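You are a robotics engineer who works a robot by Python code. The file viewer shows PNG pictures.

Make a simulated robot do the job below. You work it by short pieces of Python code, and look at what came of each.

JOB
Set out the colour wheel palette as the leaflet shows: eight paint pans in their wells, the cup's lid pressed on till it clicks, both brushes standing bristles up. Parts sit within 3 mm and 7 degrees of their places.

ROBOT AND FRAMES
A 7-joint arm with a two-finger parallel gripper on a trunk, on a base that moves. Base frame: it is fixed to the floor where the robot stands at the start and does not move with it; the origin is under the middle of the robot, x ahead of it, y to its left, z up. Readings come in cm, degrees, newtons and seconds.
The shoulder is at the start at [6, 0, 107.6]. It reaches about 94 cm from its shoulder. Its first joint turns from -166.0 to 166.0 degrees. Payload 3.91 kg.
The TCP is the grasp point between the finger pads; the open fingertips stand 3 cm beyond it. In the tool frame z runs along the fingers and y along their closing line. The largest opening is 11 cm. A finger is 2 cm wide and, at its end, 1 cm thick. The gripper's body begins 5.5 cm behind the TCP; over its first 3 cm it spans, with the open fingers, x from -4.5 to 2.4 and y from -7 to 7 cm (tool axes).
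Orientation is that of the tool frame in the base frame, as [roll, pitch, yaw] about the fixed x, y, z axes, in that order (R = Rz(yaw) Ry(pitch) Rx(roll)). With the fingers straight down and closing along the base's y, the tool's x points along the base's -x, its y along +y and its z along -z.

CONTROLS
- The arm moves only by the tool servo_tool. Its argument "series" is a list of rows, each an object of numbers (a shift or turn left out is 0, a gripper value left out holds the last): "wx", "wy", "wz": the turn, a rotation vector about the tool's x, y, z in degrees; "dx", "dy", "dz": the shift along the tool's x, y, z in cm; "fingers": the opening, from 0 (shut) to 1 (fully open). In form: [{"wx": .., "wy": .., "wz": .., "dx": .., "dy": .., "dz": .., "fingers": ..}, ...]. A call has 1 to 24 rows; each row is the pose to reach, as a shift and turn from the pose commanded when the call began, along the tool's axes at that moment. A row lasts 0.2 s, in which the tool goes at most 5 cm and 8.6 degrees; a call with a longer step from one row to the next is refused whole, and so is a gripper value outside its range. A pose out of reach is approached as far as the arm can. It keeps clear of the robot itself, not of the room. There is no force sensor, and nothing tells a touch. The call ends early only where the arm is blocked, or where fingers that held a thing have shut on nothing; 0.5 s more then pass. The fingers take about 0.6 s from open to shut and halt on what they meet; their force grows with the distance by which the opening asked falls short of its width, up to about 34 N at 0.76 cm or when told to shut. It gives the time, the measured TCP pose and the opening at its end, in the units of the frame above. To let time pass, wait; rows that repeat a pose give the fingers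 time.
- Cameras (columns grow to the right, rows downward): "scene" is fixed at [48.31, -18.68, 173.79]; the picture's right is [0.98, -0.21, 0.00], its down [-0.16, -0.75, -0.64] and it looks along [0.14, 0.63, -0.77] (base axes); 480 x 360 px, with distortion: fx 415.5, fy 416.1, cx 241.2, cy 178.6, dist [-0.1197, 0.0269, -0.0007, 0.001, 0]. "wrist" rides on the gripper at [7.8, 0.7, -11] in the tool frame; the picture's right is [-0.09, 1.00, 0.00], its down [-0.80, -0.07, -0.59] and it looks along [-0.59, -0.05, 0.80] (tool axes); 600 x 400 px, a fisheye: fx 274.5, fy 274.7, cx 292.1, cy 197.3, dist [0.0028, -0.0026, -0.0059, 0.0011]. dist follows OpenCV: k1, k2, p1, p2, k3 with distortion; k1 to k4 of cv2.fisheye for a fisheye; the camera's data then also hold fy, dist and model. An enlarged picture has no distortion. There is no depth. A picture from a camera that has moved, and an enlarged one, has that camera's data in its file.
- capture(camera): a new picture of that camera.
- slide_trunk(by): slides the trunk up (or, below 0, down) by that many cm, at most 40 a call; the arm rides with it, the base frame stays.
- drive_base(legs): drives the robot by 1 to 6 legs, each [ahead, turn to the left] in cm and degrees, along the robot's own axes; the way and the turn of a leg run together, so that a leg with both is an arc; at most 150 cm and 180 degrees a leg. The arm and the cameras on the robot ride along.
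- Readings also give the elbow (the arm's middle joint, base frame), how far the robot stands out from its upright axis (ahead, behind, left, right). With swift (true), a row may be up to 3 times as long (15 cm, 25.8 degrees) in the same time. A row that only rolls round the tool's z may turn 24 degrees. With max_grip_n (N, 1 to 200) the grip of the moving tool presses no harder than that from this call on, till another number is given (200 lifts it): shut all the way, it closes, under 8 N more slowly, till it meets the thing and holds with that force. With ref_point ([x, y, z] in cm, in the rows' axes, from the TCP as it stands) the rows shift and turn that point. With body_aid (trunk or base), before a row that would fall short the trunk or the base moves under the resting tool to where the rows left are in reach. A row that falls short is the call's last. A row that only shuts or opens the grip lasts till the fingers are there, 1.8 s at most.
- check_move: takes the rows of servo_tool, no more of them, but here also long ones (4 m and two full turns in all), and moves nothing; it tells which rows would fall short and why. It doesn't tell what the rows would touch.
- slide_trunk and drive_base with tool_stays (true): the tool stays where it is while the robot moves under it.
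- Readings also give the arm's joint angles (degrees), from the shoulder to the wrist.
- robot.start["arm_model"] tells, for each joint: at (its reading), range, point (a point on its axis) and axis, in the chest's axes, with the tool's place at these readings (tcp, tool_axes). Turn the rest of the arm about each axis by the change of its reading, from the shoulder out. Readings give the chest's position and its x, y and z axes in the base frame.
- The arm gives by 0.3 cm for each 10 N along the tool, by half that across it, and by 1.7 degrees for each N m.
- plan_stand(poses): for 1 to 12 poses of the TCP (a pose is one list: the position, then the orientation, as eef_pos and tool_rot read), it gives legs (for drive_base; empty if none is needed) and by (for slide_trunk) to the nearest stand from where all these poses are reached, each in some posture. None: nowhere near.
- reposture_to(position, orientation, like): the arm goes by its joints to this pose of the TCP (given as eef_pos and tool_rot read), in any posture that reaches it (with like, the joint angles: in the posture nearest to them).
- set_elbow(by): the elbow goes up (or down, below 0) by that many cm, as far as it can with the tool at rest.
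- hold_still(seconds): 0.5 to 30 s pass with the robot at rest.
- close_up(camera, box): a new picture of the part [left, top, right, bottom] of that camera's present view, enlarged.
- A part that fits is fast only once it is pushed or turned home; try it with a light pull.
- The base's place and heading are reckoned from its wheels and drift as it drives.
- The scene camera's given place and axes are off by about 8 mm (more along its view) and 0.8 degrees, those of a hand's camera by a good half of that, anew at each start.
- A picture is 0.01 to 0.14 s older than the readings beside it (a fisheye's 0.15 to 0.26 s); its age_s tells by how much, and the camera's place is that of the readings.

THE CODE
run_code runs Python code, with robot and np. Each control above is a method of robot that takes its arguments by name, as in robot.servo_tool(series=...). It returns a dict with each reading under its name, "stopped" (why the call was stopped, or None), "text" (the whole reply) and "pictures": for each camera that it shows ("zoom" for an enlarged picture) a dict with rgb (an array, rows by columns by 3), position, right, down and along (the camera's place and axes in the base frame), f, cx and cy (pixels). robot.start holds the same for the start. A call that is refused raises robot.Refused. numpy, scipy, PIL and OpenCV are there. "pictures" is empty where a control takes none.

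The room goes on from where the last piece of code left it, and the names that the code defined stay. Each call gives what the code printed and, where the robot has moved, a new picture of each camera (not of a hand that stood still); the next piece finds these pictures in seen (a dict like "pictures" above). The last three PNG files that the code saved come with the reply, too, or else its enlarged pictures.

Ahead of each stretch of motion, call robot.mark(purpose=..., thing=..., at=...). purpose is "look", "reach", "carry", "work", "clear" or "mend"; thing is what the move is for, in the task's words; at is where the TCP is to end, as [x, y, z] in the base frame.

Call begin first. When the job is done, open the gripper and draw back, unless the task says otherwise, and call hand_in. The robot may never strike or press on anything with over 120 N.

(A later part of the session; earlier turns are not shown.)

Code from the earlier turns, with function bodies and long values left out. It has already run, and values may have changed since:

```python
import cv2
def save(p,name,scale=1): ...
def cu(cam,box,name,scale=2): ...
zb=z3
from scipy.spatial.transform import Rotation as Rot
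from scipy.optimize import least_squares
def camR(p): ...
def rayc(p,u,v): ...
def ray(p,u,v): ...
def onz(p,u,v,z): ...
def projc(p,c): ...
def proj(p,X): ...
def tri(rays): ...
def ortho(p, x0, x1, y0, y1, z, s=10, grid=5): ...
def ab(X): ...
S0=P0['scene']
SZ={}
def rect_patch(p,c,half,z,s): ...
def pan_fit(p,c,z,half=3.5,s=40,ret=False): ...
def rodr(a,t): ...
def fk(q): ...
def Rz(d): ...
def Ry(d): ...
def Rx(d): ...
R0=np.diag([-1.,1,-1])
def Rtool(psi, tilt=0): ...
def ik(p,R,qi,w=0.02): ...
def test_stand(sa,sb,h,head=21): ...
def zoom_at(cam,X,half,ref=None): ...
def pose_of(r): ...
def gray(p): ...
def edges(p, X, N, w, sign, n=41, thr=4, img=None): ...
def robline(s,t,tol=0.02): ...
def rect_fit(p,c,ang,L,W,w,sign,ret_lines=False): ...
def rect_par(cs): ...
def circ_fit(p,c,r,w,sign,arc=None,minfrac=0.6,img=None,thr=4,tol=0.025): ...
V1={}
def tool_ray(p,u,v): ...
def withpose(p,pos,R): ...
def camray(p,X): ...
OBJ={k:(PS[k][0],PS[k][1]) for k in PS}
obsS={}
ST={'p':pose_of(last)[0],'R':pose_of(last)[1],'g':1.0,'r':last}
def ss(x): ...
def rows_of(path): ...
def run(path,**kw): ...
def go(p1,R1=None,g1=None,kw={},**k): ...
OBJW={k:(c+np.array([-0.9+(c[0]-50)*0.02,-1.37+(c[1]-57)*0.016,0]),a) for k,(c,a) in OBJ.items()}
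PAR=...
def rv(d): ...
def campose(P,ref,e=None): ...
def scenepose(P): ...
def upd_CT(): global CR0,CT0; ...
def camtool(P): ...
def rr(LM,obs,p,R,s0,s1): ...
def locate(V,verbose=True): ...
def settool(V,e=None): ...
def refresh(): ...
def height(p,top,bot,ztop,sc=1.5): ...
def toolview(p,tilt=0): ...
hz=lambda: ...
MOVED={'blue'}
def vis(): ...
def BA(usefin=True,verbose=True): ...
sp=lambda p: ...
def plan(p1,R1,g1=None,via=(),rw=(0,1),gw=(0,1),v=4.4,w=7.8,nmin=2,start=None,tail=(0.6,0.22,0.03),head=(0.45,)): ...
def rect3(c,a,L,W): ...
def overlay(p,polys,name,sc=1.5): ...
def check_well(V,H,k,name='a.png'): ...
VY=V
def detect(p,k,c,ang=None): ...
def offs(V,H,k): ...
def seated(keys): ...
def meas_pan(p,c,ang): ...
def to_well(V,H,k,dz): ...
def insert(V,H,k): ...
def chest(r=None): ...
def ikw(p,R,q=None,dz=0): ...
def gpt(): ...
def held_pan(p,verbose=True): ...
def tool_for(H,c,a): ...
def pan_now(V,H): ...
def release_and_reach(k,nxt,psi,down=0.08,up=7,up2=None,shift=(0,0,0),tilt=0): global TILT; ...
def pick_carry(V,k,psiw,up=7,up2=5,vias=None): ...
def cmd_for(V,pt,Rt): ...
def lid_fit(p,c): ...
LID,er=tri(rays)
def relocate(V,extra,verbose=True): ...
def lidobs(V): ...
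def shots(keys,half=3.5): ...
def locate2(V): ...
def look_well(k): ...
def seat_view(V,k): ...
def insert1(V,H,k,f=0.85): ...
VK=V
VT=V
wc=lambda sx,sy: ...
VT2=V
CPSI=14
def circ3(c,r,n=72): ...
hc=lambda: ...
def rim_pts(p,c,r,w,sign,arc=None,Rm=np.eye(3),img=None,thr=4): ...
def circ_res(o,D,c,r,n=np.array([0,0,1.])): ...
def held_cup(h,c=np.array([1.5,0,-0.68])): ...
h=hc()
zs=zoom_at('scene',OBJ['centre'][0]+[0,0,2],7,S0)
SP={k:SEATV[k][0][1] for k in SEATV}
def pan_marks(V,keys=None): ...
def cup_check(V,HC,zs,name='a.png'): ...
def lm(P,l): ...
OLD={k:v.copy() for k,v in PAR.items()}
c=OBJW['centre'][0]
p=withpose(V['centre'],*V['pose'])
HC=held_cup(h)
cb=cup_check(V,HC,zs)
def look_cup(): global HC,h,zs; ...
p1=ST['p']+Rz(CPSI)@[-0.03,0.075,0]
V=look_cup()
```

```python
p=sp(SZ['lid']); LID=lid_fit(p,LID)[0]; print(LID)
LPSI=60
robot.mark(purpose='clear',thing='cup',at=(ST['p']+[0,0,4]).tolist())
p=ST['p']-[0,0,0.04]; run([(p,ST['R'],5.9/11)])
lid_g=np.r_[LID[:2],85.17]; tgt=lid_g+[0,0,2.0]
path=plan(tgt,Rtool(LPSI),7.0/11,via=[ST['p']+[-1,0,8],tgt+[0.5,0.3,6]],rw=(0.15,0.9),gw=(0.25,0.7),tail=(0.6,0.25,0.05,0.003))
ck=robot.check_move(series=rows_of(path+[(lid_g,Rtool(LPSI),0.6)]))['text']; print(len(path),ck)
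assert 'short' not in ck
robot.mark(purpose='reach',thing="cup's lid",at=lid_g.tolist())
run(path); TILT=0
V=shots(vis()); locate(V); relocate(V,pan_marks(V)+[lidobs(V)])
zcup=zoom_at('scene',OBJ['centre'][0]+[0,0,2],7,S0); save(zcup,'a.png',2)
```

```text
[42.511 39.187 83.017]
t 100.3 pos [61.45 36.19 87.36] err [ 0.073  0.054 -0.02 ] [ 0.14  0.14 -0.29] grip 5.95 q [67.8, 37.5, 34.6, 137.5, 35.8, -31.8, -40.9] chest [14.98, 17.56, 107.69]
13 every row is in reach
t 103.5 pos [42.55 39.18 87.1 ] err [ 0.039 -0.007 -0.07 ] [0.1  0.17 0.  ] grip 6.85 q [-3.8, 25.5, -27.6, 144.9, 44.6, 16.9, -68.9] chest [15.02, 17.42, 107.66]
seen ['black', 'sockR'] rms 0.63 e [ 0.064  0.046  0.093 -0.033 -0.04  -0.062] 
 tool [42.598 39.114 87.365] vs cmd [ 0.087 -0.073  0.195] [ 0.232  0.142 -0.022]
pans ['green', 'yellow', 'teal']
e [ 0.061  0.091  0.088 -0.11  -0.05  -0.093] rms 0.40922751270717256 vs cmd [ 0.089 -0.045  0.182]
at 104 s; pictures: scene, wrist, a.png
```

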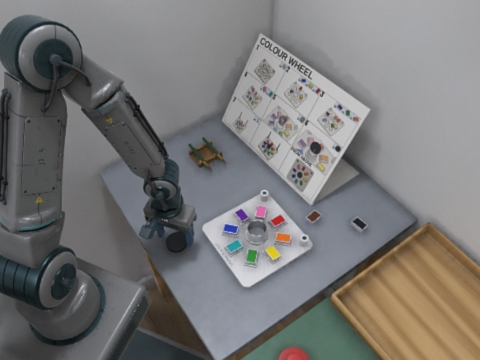

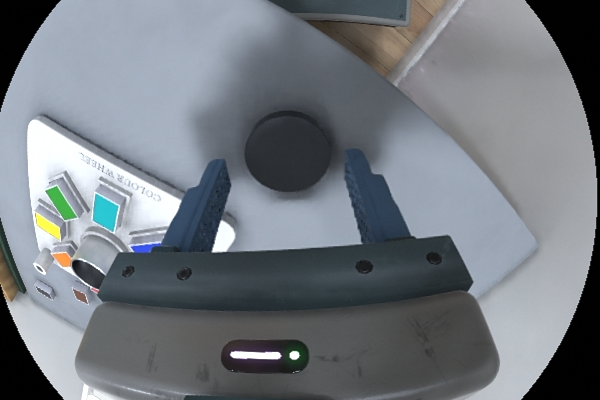

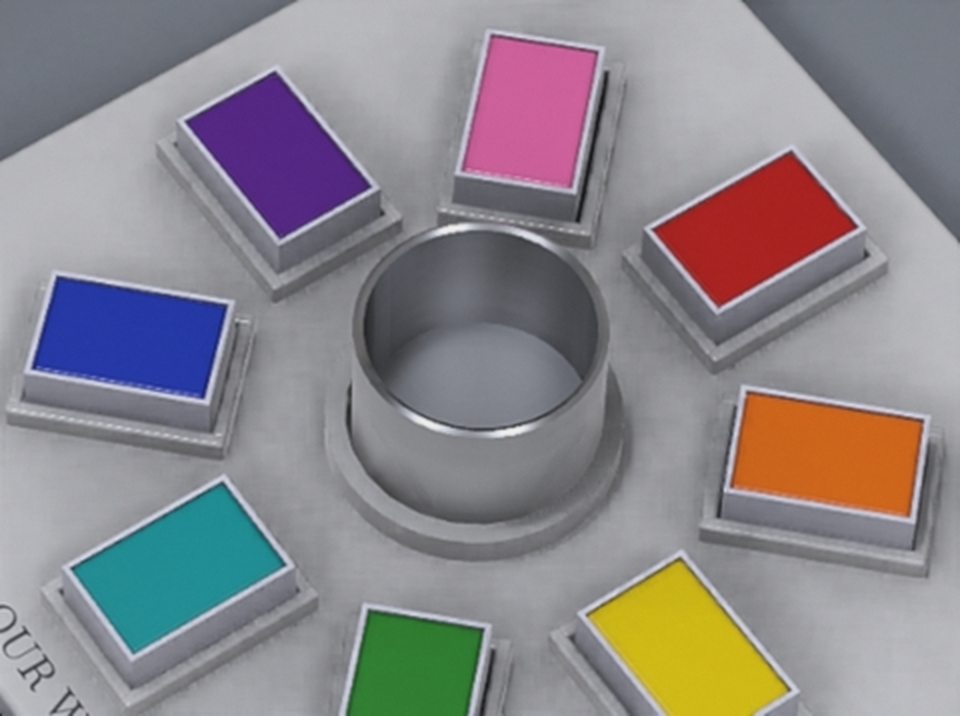

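```python
c=np.r_[OBJW['centre'][0][:2],86.8]; ps=sp(zcup); pw=withpose(zoom_at('wrist',c,4,V['ref']),*V['pose'])
x=np.r_[c,2.2]
for w in (0.25,0.12):
    D=rim_pts(ps,x[:3],2.2,w,1); Dw=rim_pts(pw,x[:3],2.2,w,1)
    s=least_squares(lambda x:np.r_[circ_res(ps['position'],D,x[:3],x[3]),circ_res(pw['position'],Dw,x[:3],x[3])],x,loss='cauchy',f_scale=0.01); x=s.x
    print(x,x[:3]-c,np.median(abs(s.fun[:len(D)])),np.median(abs(s.fun[len(D):])))
CUPS=x[:3].copy()
save(np.hstack([overlay(ps,[(circ3(CUPS,x[3]),(0,255,0)),(circ3(CUPS,2.4),(255,0,0))],None,2.5)[:890,200:1000],overlay(pw,[(circ3(CUPS,x[3]),(0,255,0))],None)[:890]]),'b.png')
p1,R1=cmd_for(V,lid_g,Rtool(LPSI)); p1[2]=85.12
r=run(plan(p1,R1,via=[p1+[0,0,1.2]],v=1.6,tail=(0.7,0.25))+[(p1,R1,0.0)],max_grip_n=200)
MOVED.add('lid')
hl=lambda: robot.close_up(camera='wrist',box=[215,100,355,240])['pictures']['zoom']
h=hl(); save(h,'a.png',1.5)
VL=shots(vis()); locate(VL); relocate(VL,pan_marks(VL)); print(VL['tool'][0])
```

```text
[62.644 36.444 86.762  2.192] [ 0.087  0.027 -0.038] 0.03358822384018589 0.004660598919817477
[62.644 36.446 86.762  2.194] [ 0.087  0.029 -0.038] 0.009640044810404133 0.004395396216220628
t 105.4 pos [42.44 39.12 85.11] err [ 0.018 -0.112 -0.01 ] [-0.14  0.42 -0.05] grip 5.35 q [2.1, 28.8, -20.6, 144.8, 49.6, 12.7, -73.3] chest [15.01, 17.41, 107.65]
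seen ['sockR'] rms 0.29 e [-0.013 -0.031 -0.034 -0.007  0.047 -0.031] 
 tool [42.473 39.178 85.054] vs cmd [ 0.051 -0.053 -0.066] [-0.116  0.244 -0.225]
pans ['green', 'yellow', 'teal']
e [-0.013 -0.074  0.006 -0.006  0.096  0.034] rms 0.29513940947541795 vs cmd [ 0.034 -0.09  -0.031]
[42.456 39.142 85.089]
at 105 s; pictures: scene, wrist, b.png, a.png
```

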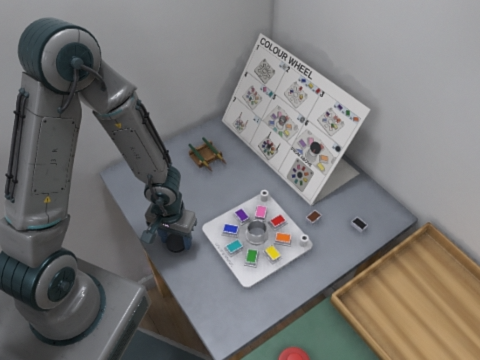

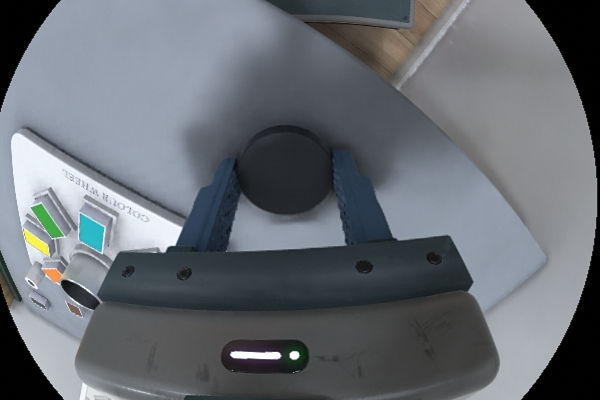

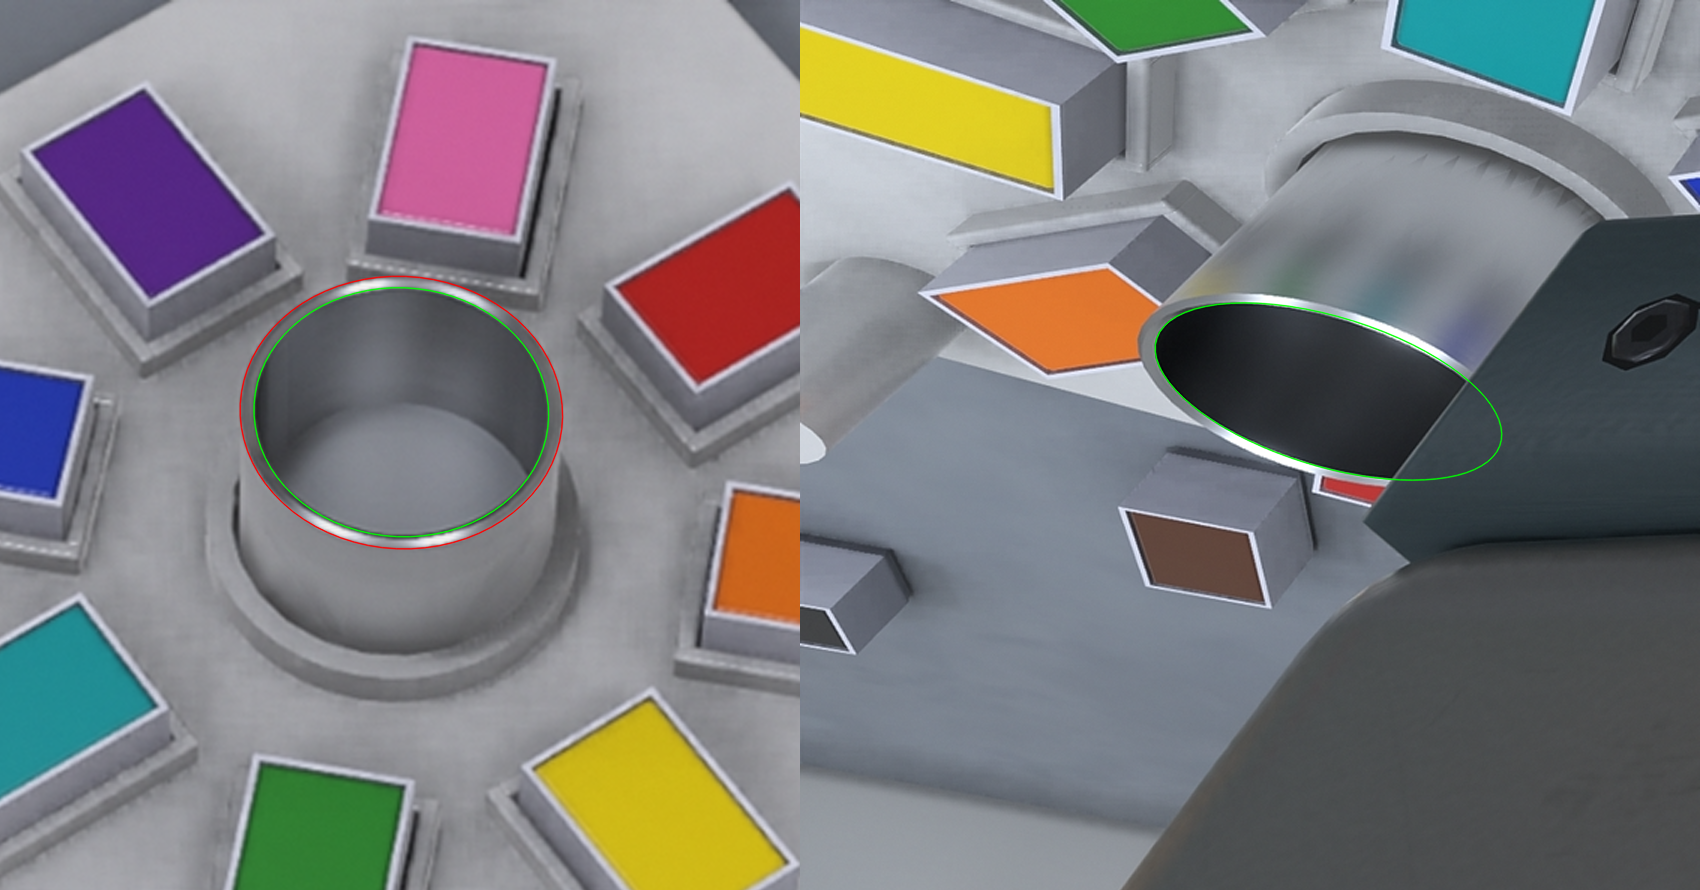

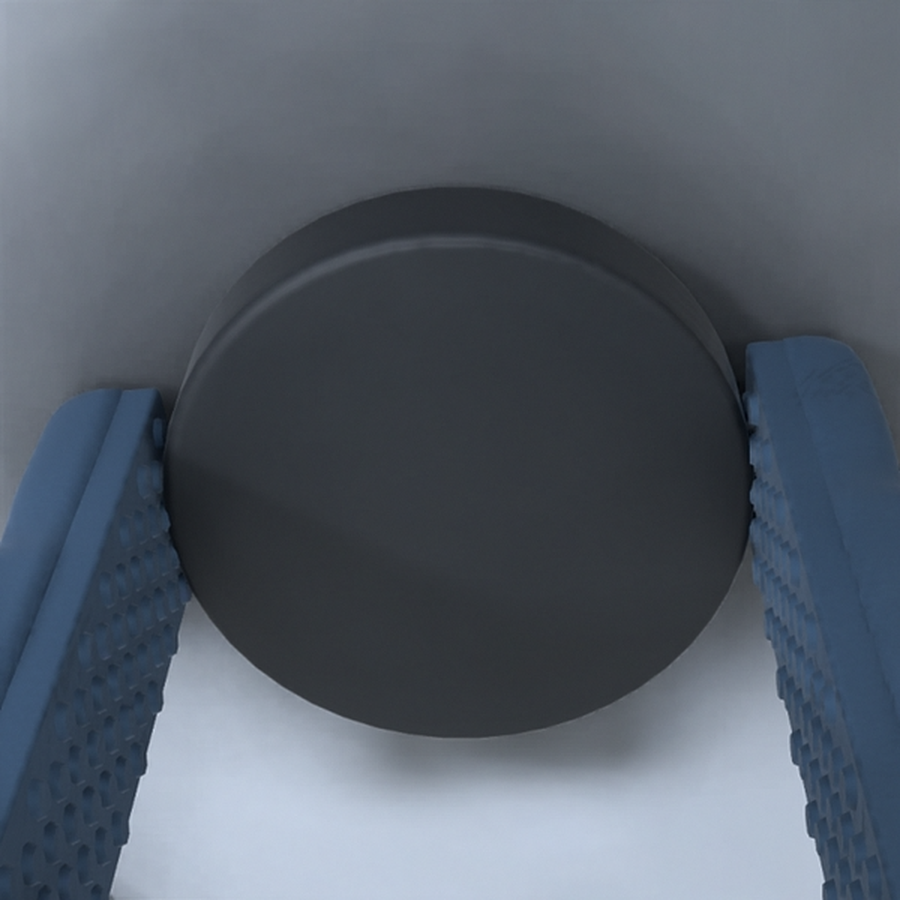

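```python
def held_lid(h,zt=-2.1):
    q=toolview(h,0); x=np.array([0,0,2.72])
    for w in (0.3,0.12):
        D1=rim_pts(q,np.r_[x[:2],zt],x[2],w,1,arc=np.arange(-55,56,3.),thr=2); D2=rim_pts(q,np.r_[x[:2],zt-1.0],x[2],w,1,arc=np.arange(135,226,3.),thr=2)
        s=least_squares(lambda x:np.r_[circ_res(q['position'],D1,np.r_[x[:2],zt-0.03],x[2]),circ_res(q['position'],D2,np.r_[x[:2],zt-1.0],x[2])],x,loss='cauchy',f_scale=0.01); x=s.x
    print('held lid',x,np.median(abs(s.fun))); return np.r_[x[:2],zt]
HL=held_lid(h); print('lid in map',pan_now(VL,(HL,0))[0],LID)
Rl=VL['tool'][1]; print(np.degrees(Rot.from_matrix(Rl@Rtool(LPSI).T).as_rotvec()))
Ml=Rl@R0.T
tgt=CUPS+[0,0,1.0+0.5]-Ml@HL+[0.03,-0.03,0]; Rt=rv([0,-0.1,0])@Rl
path=plan(tgt,Rt,via=[ST['p']+[0.3,0.1,8],tgt+[0,0,5]],tail=(0.6,0.25,0.05,0.003))
ck=robot.check_move(series=rows_of(path))['text']; print(len(path),ck)
assert 'short' not in ck
robot.mark(purpose='carry',thing="cup's lid",at=(tgt-[0,0,1.0]).tolist())
run(path); ST['r']=robot.hold_still(seconds=0.5)
def look_lid():
    global h,zs
    V=shots(['sockL','sockR','brown']); locate(V,False); relocate(V,pan_marks(V)); h=hl(); H=held_lid(h); lw=pan_now(V,(HL,0))[0]
    print('lid top - cup rim',lw-CUPS,'tilt',np.degrees(Rot.from_matrix(V['tool'][1]@Rl.T).as_rotvec()))
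    zs=zoom_at('scene',OBJ['centre'][0]+[0,0,2],7,S0)
    overlay(sp(zs),[(circ3(lw,2.72),(0,255,0))],'a.png',2); save(h,'b.png',1.3); return V,lw
V,lw=look_lid()
```

```text
held lid [ 0.114 -0.014  2.759] 0.003553850600630194
lid in map [42.52  39.223 82.988] [42.511 39.187 83.017]
[-0.27   0.162 -0.107]
10 every row is in reach
t 107.5 pos [62.65 36.24 90.43] err [ 0.04  -0.095  0.067] [-0.03  0.22  0.11] grip 5.35 q [8.9, 38.5, -37.6, 113.2, 35.5, 40.5, -72.6] chest [15.02, 17.41, 107.68]
pans ['green', 'yellow', 'orange', 'blue', 'teal']
e [-0.045  0.008 -0.048 -0.041 -0.042  0.038] rms 0.2786550769989213 vs cmd [ 0.041 -0.023 -0.022]
held lid [ 0.119 -0.01   2.761] 0.003532997000529652
lid top - cup rim [ 0.069 -0.053  1.478] tilt [-0.018  0.049  0.026]
at 108 s; pictures: scene, wrist, a.png, b.png
```

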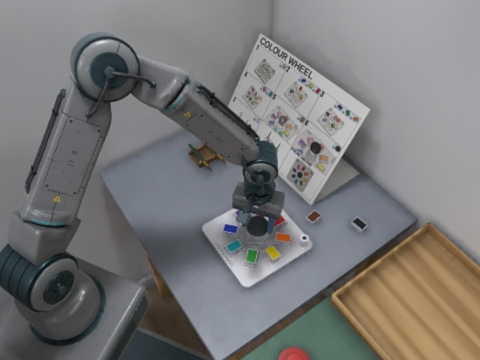

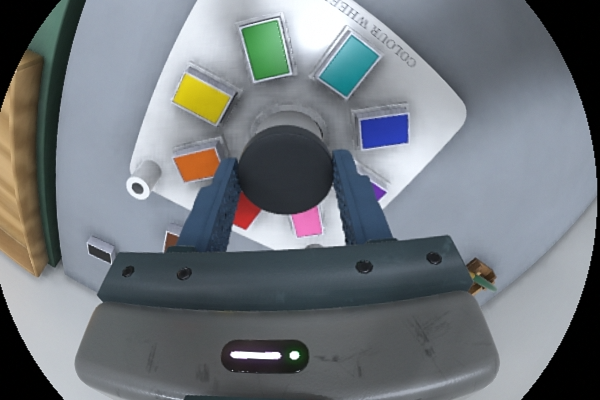

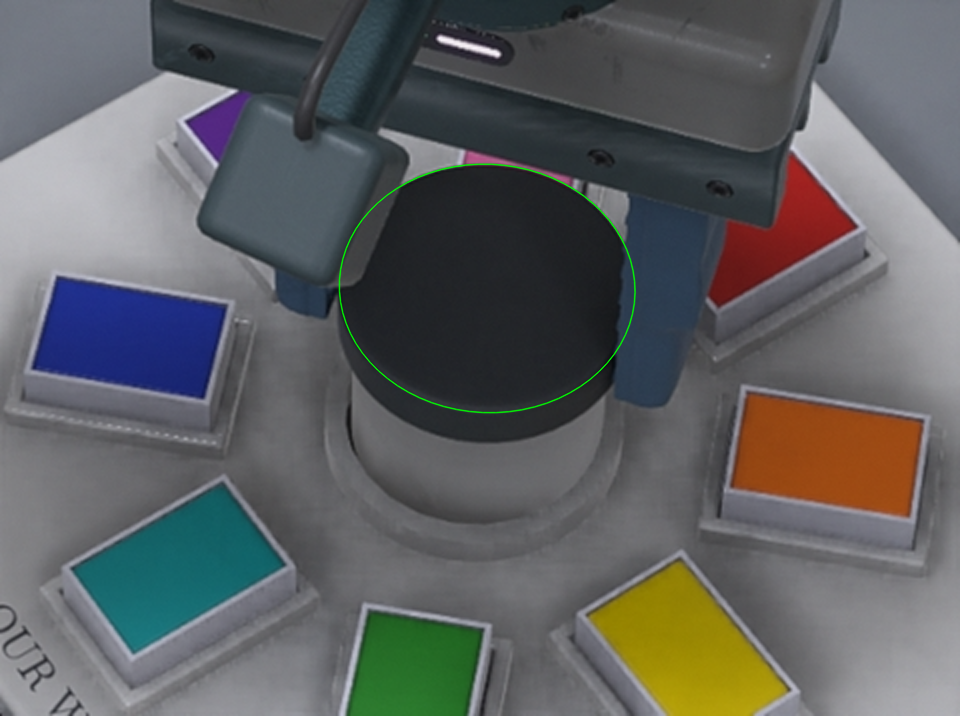

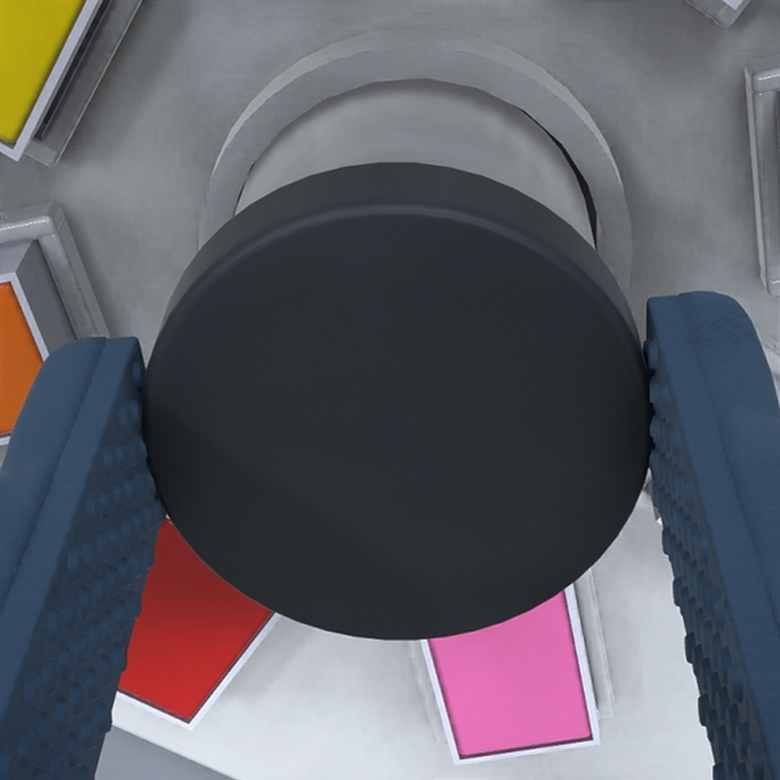

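```python
p1=ST['p']+[-0.06,0.04,-1.28]
go(p1,None,via=[np.r_[p1[:2],ST['p'][2]]]*2,head=(0.4,0.8,1,1),tail=(0.7,0.2,0.02))
V,lw=look_lid()
```

```text
t 109.5 pos [62.53 36.47 89.27] err [-0.02   0.095  0.187] [0.02 0.31 0.11] grip 5.35 q [9.7, 39.5, -36.4, 113.5, 36.5, 39.1, -73.3] chest [15.01, 17.41, 107.69]
pans ['green', 'yellow', 'orange', 'blue', 'pink', 'teal']
e [-0.003  0.032  0.117 -0.07  -0.07   0.052] rms 0.40183771579383276 vs cmd [ 0.016 -0.005  0.151]
held lid [ 0.12  -0.014  2.762] 0.0037356044452597154
lid top - cup rim [-0.013  0.006  0.371] tilt [ 0.013 -0.002 -0.003]
at 110 s; pictures: scene, wrist, a.png, b.png
```

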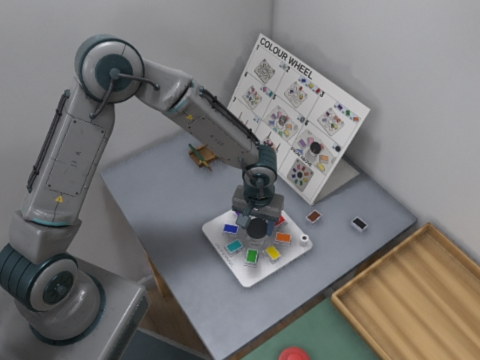

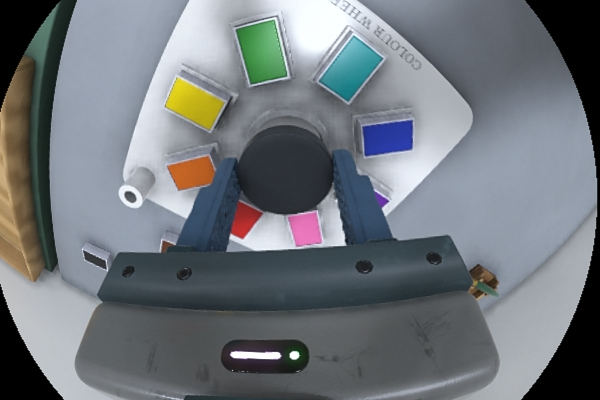

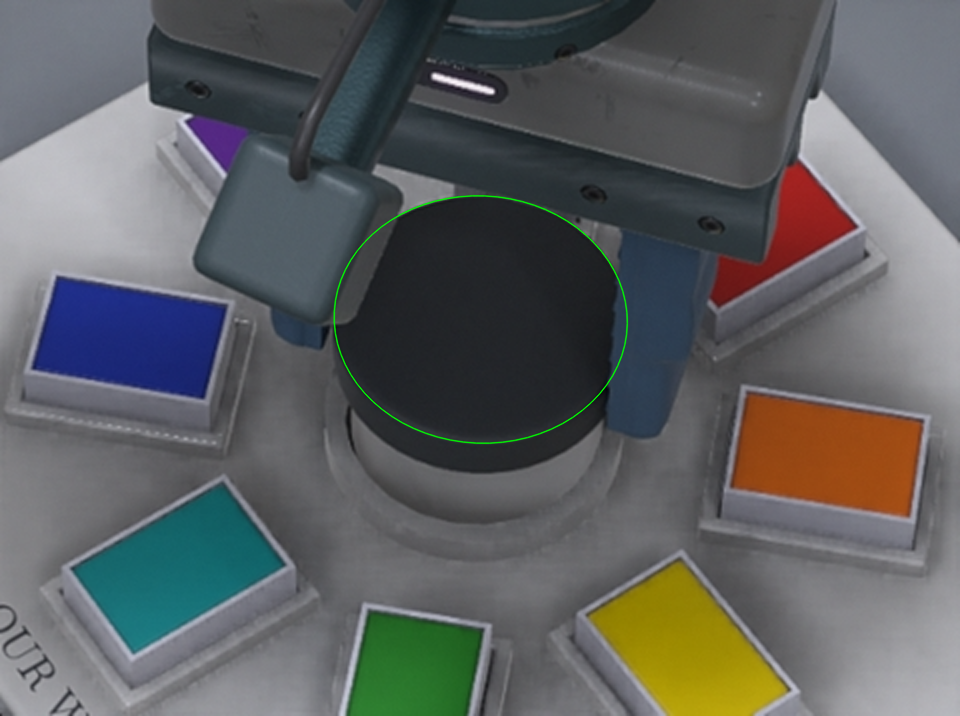

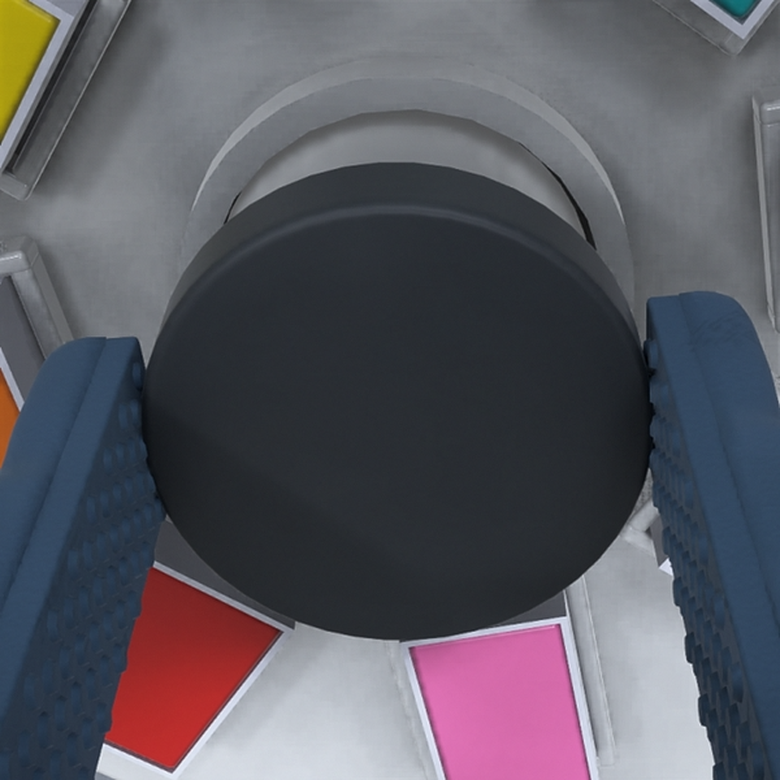

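```python
p_on=ST['p'].copy(); p1=p_on-[0,0,1.05]
robot.mark(purpose='work',thing="cup's lid",at=p_on.tolist())
go(p1,None,head=(0.7,1,1),tail=(0.7,0.25,0.02))
V,lw=look_lid()
```

```text
t 110.8 pos [62.56 36.33 89.08] err [ 0.01  -0.045  1.047] [ 0.27 -0.06  0.01] grip 5.35 q [10.2, 39.7, -35.9, 113.4, 36.8, 38.8, -73.7] chest [14.85, 17.53, 107.54]
pans ['green', 'yellow', 'orange', 'blue', 'pink', 'teal']
e [ 0.055 -0.052  0.047  0.025 -0.064 -0.001] rms 0.4398051341567937 vs cmd [ 0.015 -0.017  1.067]
held lid [ 0.116 -0.01   2.759] 0.004135568512718196
lid top - cup rim [-0.009  0.001  0.238] tilt [ 0.223 -0.172  0.018]
at 111 s; pictures: scene, wrist, a.png, b.png
```

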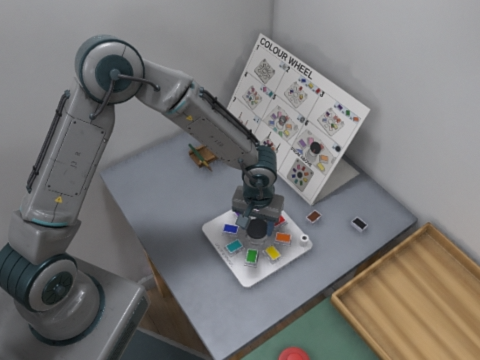

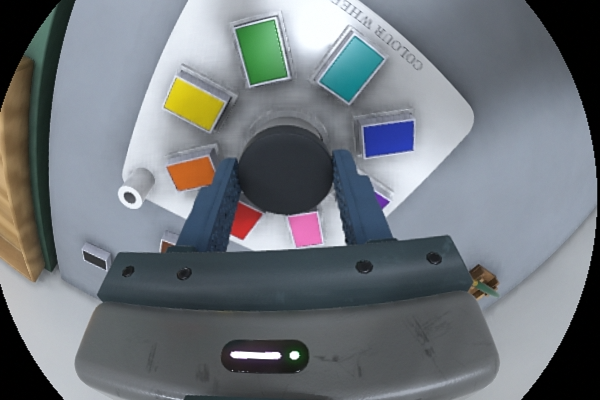

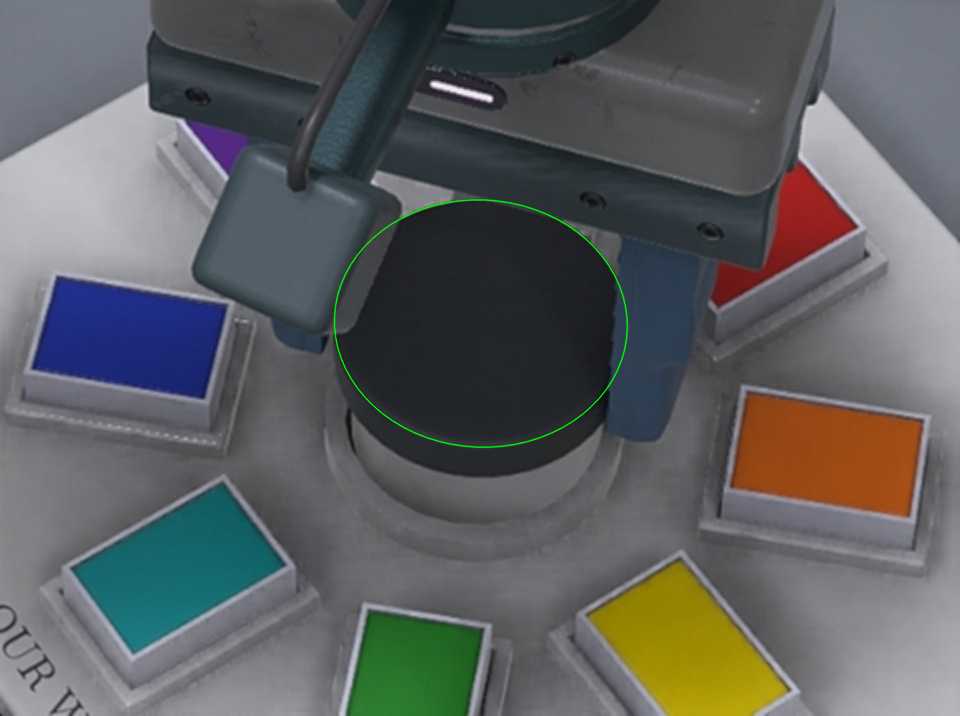

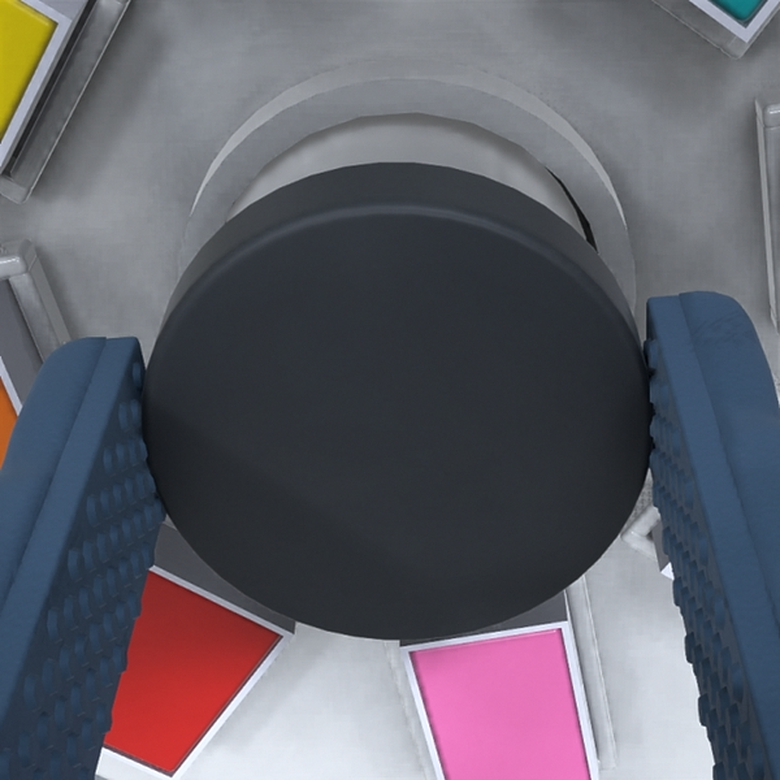

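```python
h_press,zs_press=h,zs
p_seat=p_on+[0,0,0.04]; p1=p_seat+[0,0,0.68]
robot.mark(purpose='work',thing="cup's lid",at=p1.tolist())
go(p1,None,head=(0.8,1,1),tail=(0.5,0.12,0.01))
V,lw=look_lid()
save(np.vstack([h_press['rgb'][20:260,120:520],h['rgb'][20:260,120:520]]),'b.png',2.2)
save(np.vstack([zs_press['rgb'][170:290,150:330],zs['rgb'][170:290,150:330]]),'a.png',4.5)
```

```text
t 112.1 pos [62.55 36.32 89.86] err [ 0.    -0.055  0.057] [-0.08  0.14  0.11] grip 5.35 q [9.6, 38.8, -36.7, 113.5, 35.6, 39.6, -72.7] chest [15.08, 17.61, 107.65]
pans ['green', 'yellow', 'blue', 'teal']
e [ 0.027  0.054  0.063 -0.071 -0.007 -0.008] rms 0.3098127364699396 vs cmd [-0.006 -0.123 -0.026]
held lid [ 0.118 -0.008  2.76 ] 0.003523608136511532
lid top - cup rim [-0.037 -0.116  0.914] tilt [-0.079  0.024 -0.025]
at 112 s; pictures: scene, wrist, b.png, a.png
```

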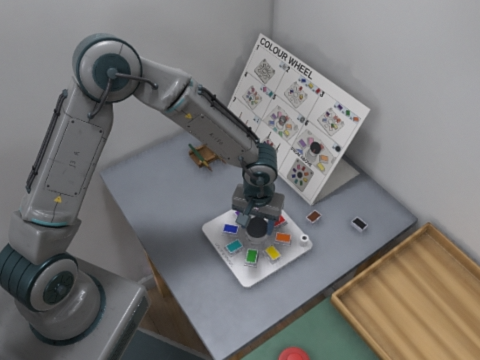

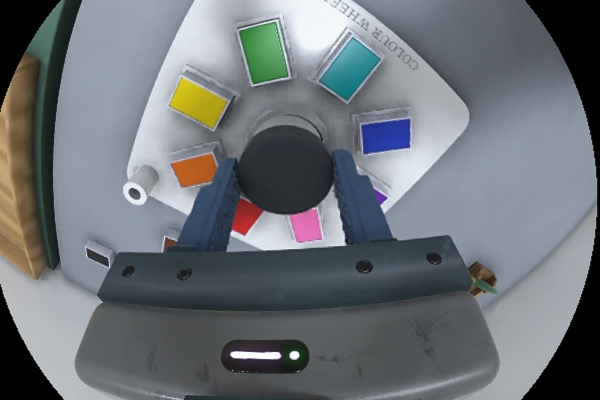

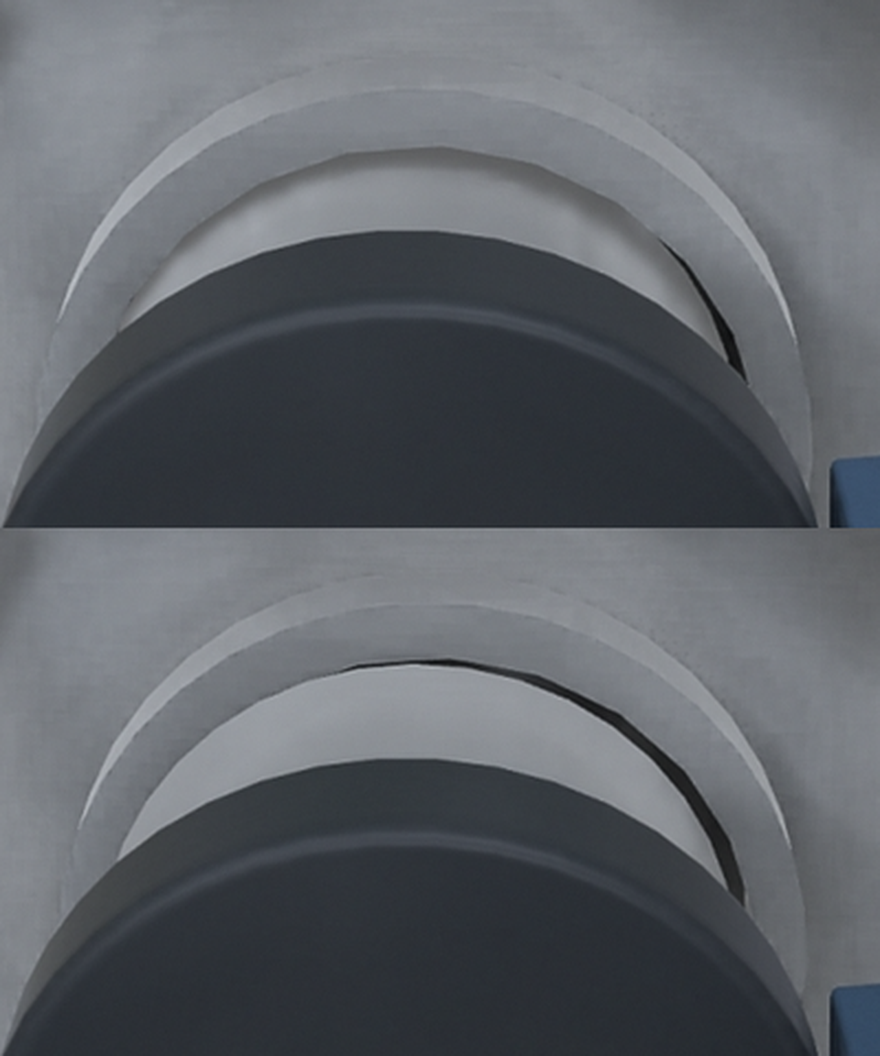

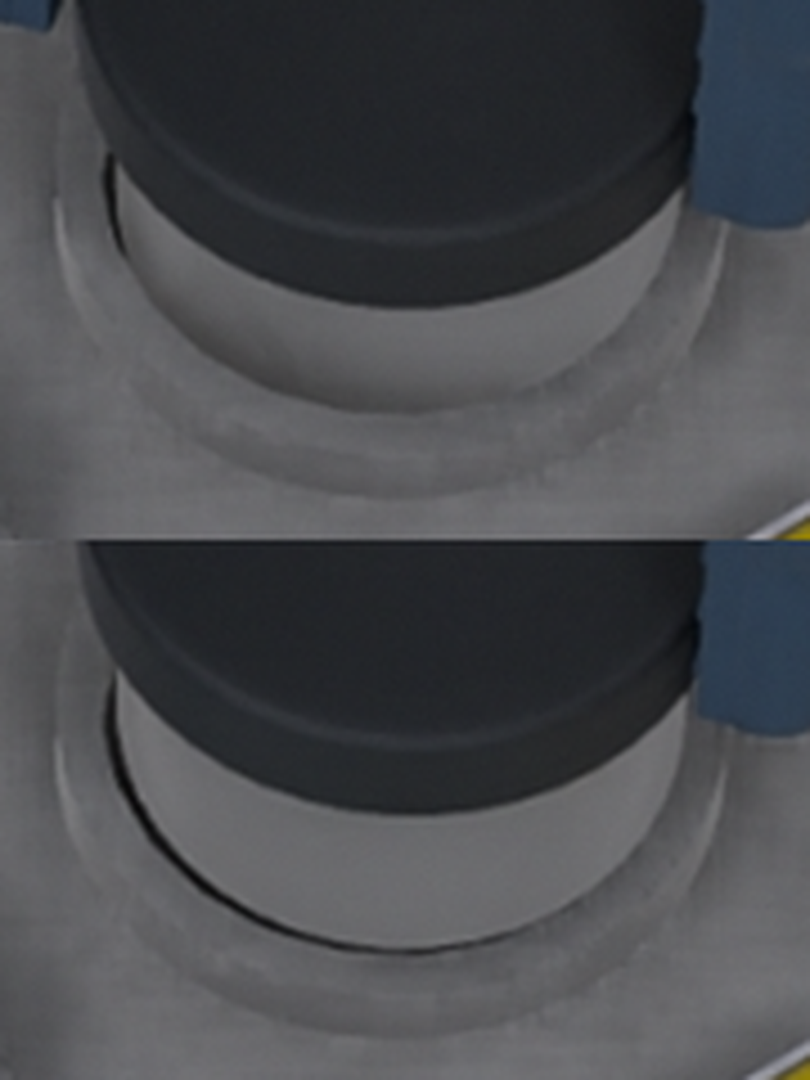

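```python
p1=p_seat+[-0.06,0.02,-0.08]
robot.mark(purpose='work',thing="cup's lid",at=p1.tolist())
go(p1,None,via=[np.r_[p1[:2],ST['p'][2]]+[0,0.03,0]]*2,head=(0.3,0.7,1),tail=(0.6,0.05))
V,lw=look_lid()
ims=[]
for W in (VK,VT,VT2): settool(W)
BV=[sp(zb),withpose(VY['brush'],*VY['pose']),withpose(V1['brush'],*V1['pose']),withpose(VK['brush'],*VK['pose'])]
for p in BV: ims.append(ortho(p,48,62,57,75,84.3,s=45,grid=2)[:630,:810])
save(np.vstack([np.hstack(ims[:2]),np.hstack(ims[2:])]),'c.png')
```

```text
t 113.2 pos [62.38 36.34 89.12] err [-0.11  -0.055  0.077] [-0.08  0.14  0.11] grip 5.35 q [10.0, 39.4, -35.9, 113.7, 36.2, 38.7, -73.1] chest [15.06, 17.6, 107.66]
pans ['green', 'yellow', 'orange', 'blue', 'pink', 'teal']
e [-0.078 -0.012  0.063 -0.064  0.043  0.02 ] rms 0.3751997783829938 vs cmd [-0.056 -0.062  0.145]
held lid [ 0.116 -0.011  2.758] 0.003999488768738399
lid top - cup rim [-0.148 -0.033  0.325] tilt [-0.05   0.04  -0.008]
at 113 s; pictures: scene, wrist, a.png, b.png, c.png
```

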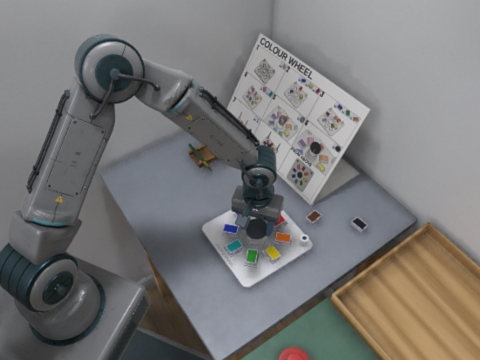

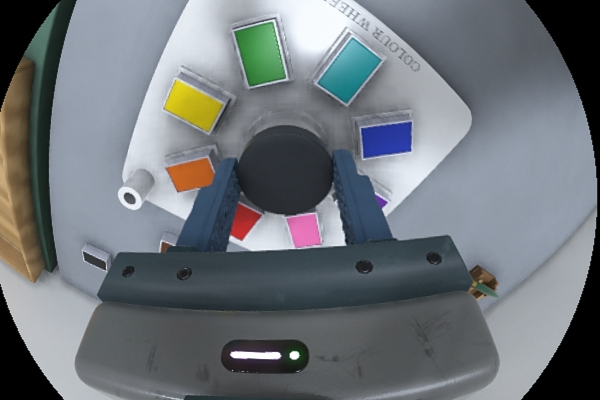

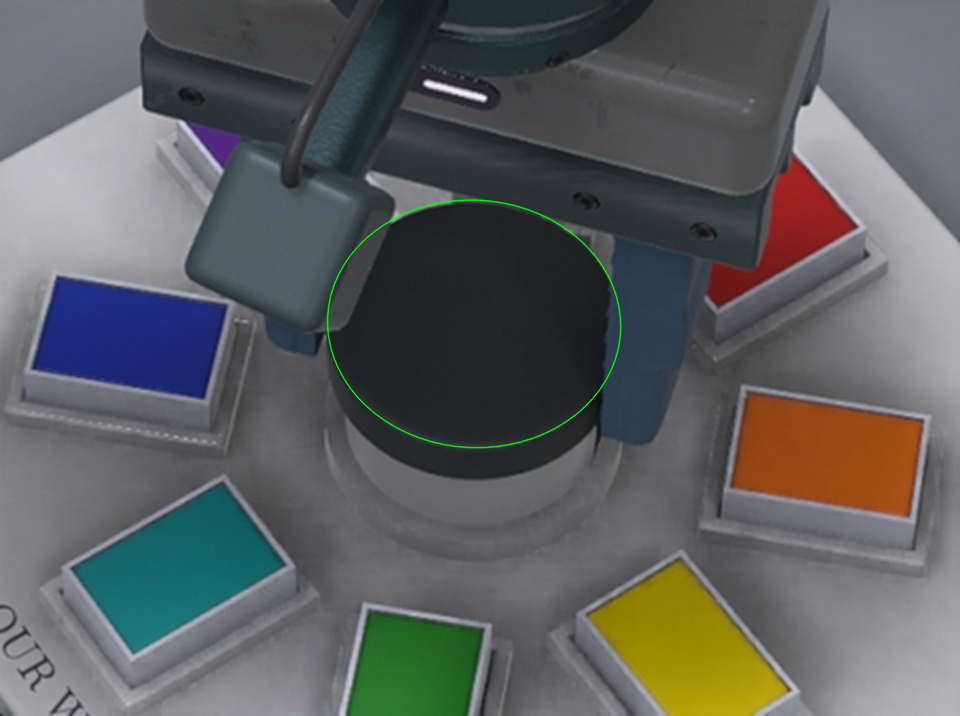

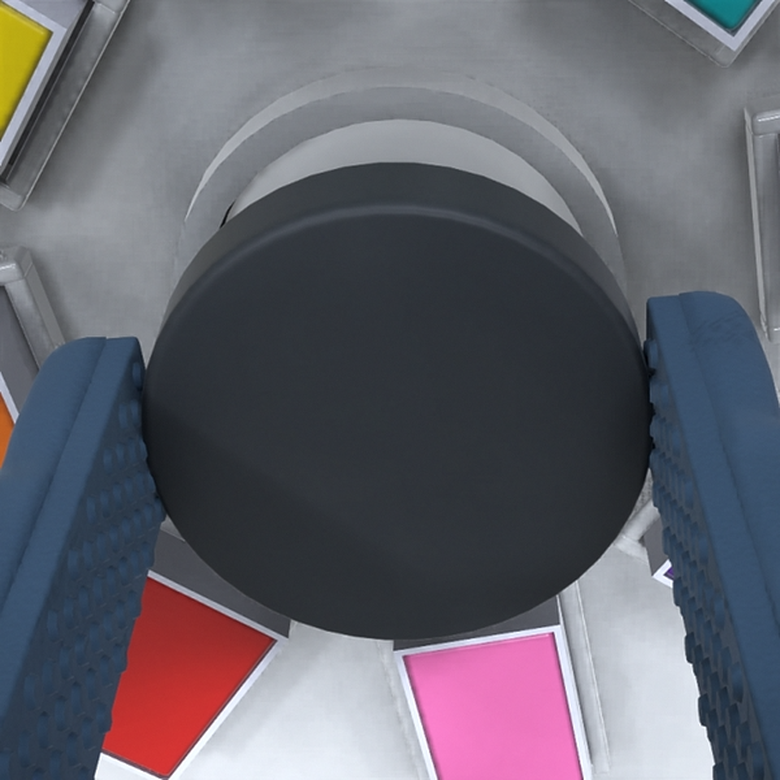

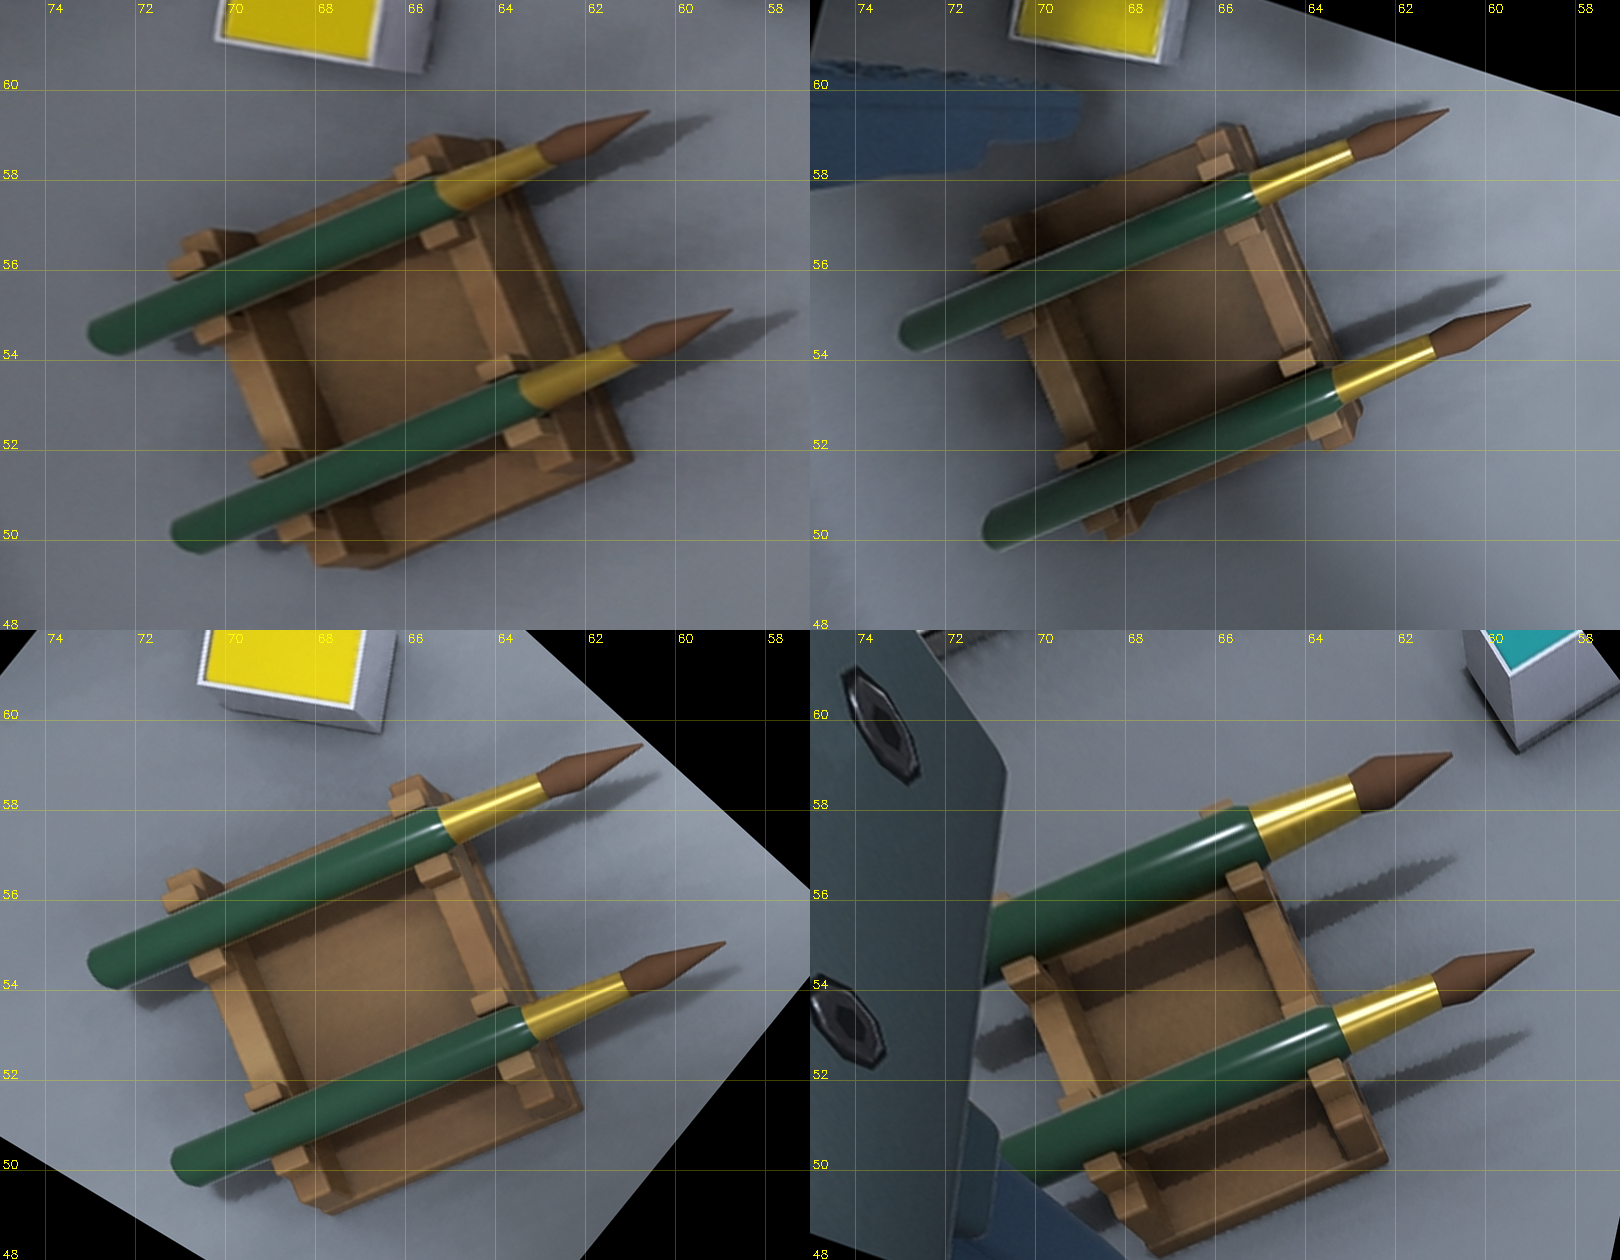

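```python
def orth_ray(p,u,v): 
    X=np.array([62-v/45,75-u/45,84.3]); d=X-p['position']; return p['position'],d/np.linalg.norm(d)
tipF,e1=tri([orth_ray(p,*uv) for p,uv in zip(BV,[(650,111),(639,110),(643,115),(642,125)])])
tipN,e2=tri([orth_ray(p,*uv) for p,uv in zip(BV,[(732,310),(721,305),(725,313),(724,321)])]); print(tipF,np.round(e1,3),tipN,np.round(e2,3))
def green(p):
    f=cv2.GaussianBlur(p['rgb'].astype(np.float32),(0,0),0.8); return 255*(2*f[...,1]-f[...,0]-f[...,2])/(f.sum(2)+30)
def sil_pts(p,a,d,svals,r,w,mode='any'):
    X=a+svals[:,None]*d; v=X-p['position']; n=np.cross(d,v); n/=np.linalg.norm(n,axis=1)[:,None]; out=[]
    for sg in (1,-1):
        if mode=='green': t,st=edges(p,X+sg*r*n,sg*n,w,-1,img=green(p),thr=3)
        else: t,st=edges(p,X+sg*r*n,sg*n,w,0,img=cv2.GaussianBlur(p['rgb'][...,0].astype(np.float32),(0,0),0.8),thr=6)
        ok=~np.isnan(t); Q=(X+sg*(r+t[:,None])*n)[ok]-p['position']; out.append(Q/np.linalg.norm(Q,axis=1)[:,None])
    return out
def cyl_res(o,Ds,a,d,r):
    out=[]
    for sg,D in zip((1,-1),Ds):
        m=np.cross(d,D); m/=np.linalg.norm(m,axis=1)[:,None]; out.append(sg*(m@(o-a))-r)
    return np.concatenate(out)
BR={}
for nm,tip in (('F',tipF),('N',tipN)):
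    x=np.array([0,0,112,0,0.45])
    geo=lambda x:(tip+Rz(112)@[0,x[0],x[1]],Rz(x[2])@Ry(x[3])@[1,0,0])
    for w,mode in ((0.3,'green'),(0.12,'any')):
        Ds=[sil_pts(p,*geo(x),np.linspace(5.8,12.5,30),x[4],w,mode) for p in BV]
        s=least_squares(lambda x:np.r_[np.concatenate([cyl_res(p['position'],D,*geo(x),x[4]) for p,D in zip(BV,Ds)]),x[:2]],x,loss='soft_l1',f_scale=0.02); x=s.x
    print(nm,x,np.median(abs(s.fun))); BR[nm]=geo(x); BRR=x[4]
def ring(a,d,s,r):
    u=np.cross(d,[0.3,0.5,0.8]); u/=np.linalg.norm(u); v=np.cross(d,u); t=np.linspace(0,2*np.pi,36,endpoint=False)[:,None]; return a+s*d+r*(np.cos(t)*u+np.sin(t)*v)
pol=[(ring(*BR[n],s,BRR),(255,0,0)) for n in BR for s in (4.75,8,13.0)]
overlay(BV[1],pol,'a.png',1.7); overlay(BV[0],pol,'b.png',2);
```

```text
[59.56  60.792 84.045] [0.012 0.007 0.012 0.005] [55.134 58.947 84.049] [0.002 0.019 0.022 0.007]
F [ -0.005   0.037 112.611   0.165   0.458] 0.01825455193313899
N [ -0.016  -0.004 112.659   0.012   0.464] 0.012539062999649075
at 113 s; pictures: a.png, b.png
```

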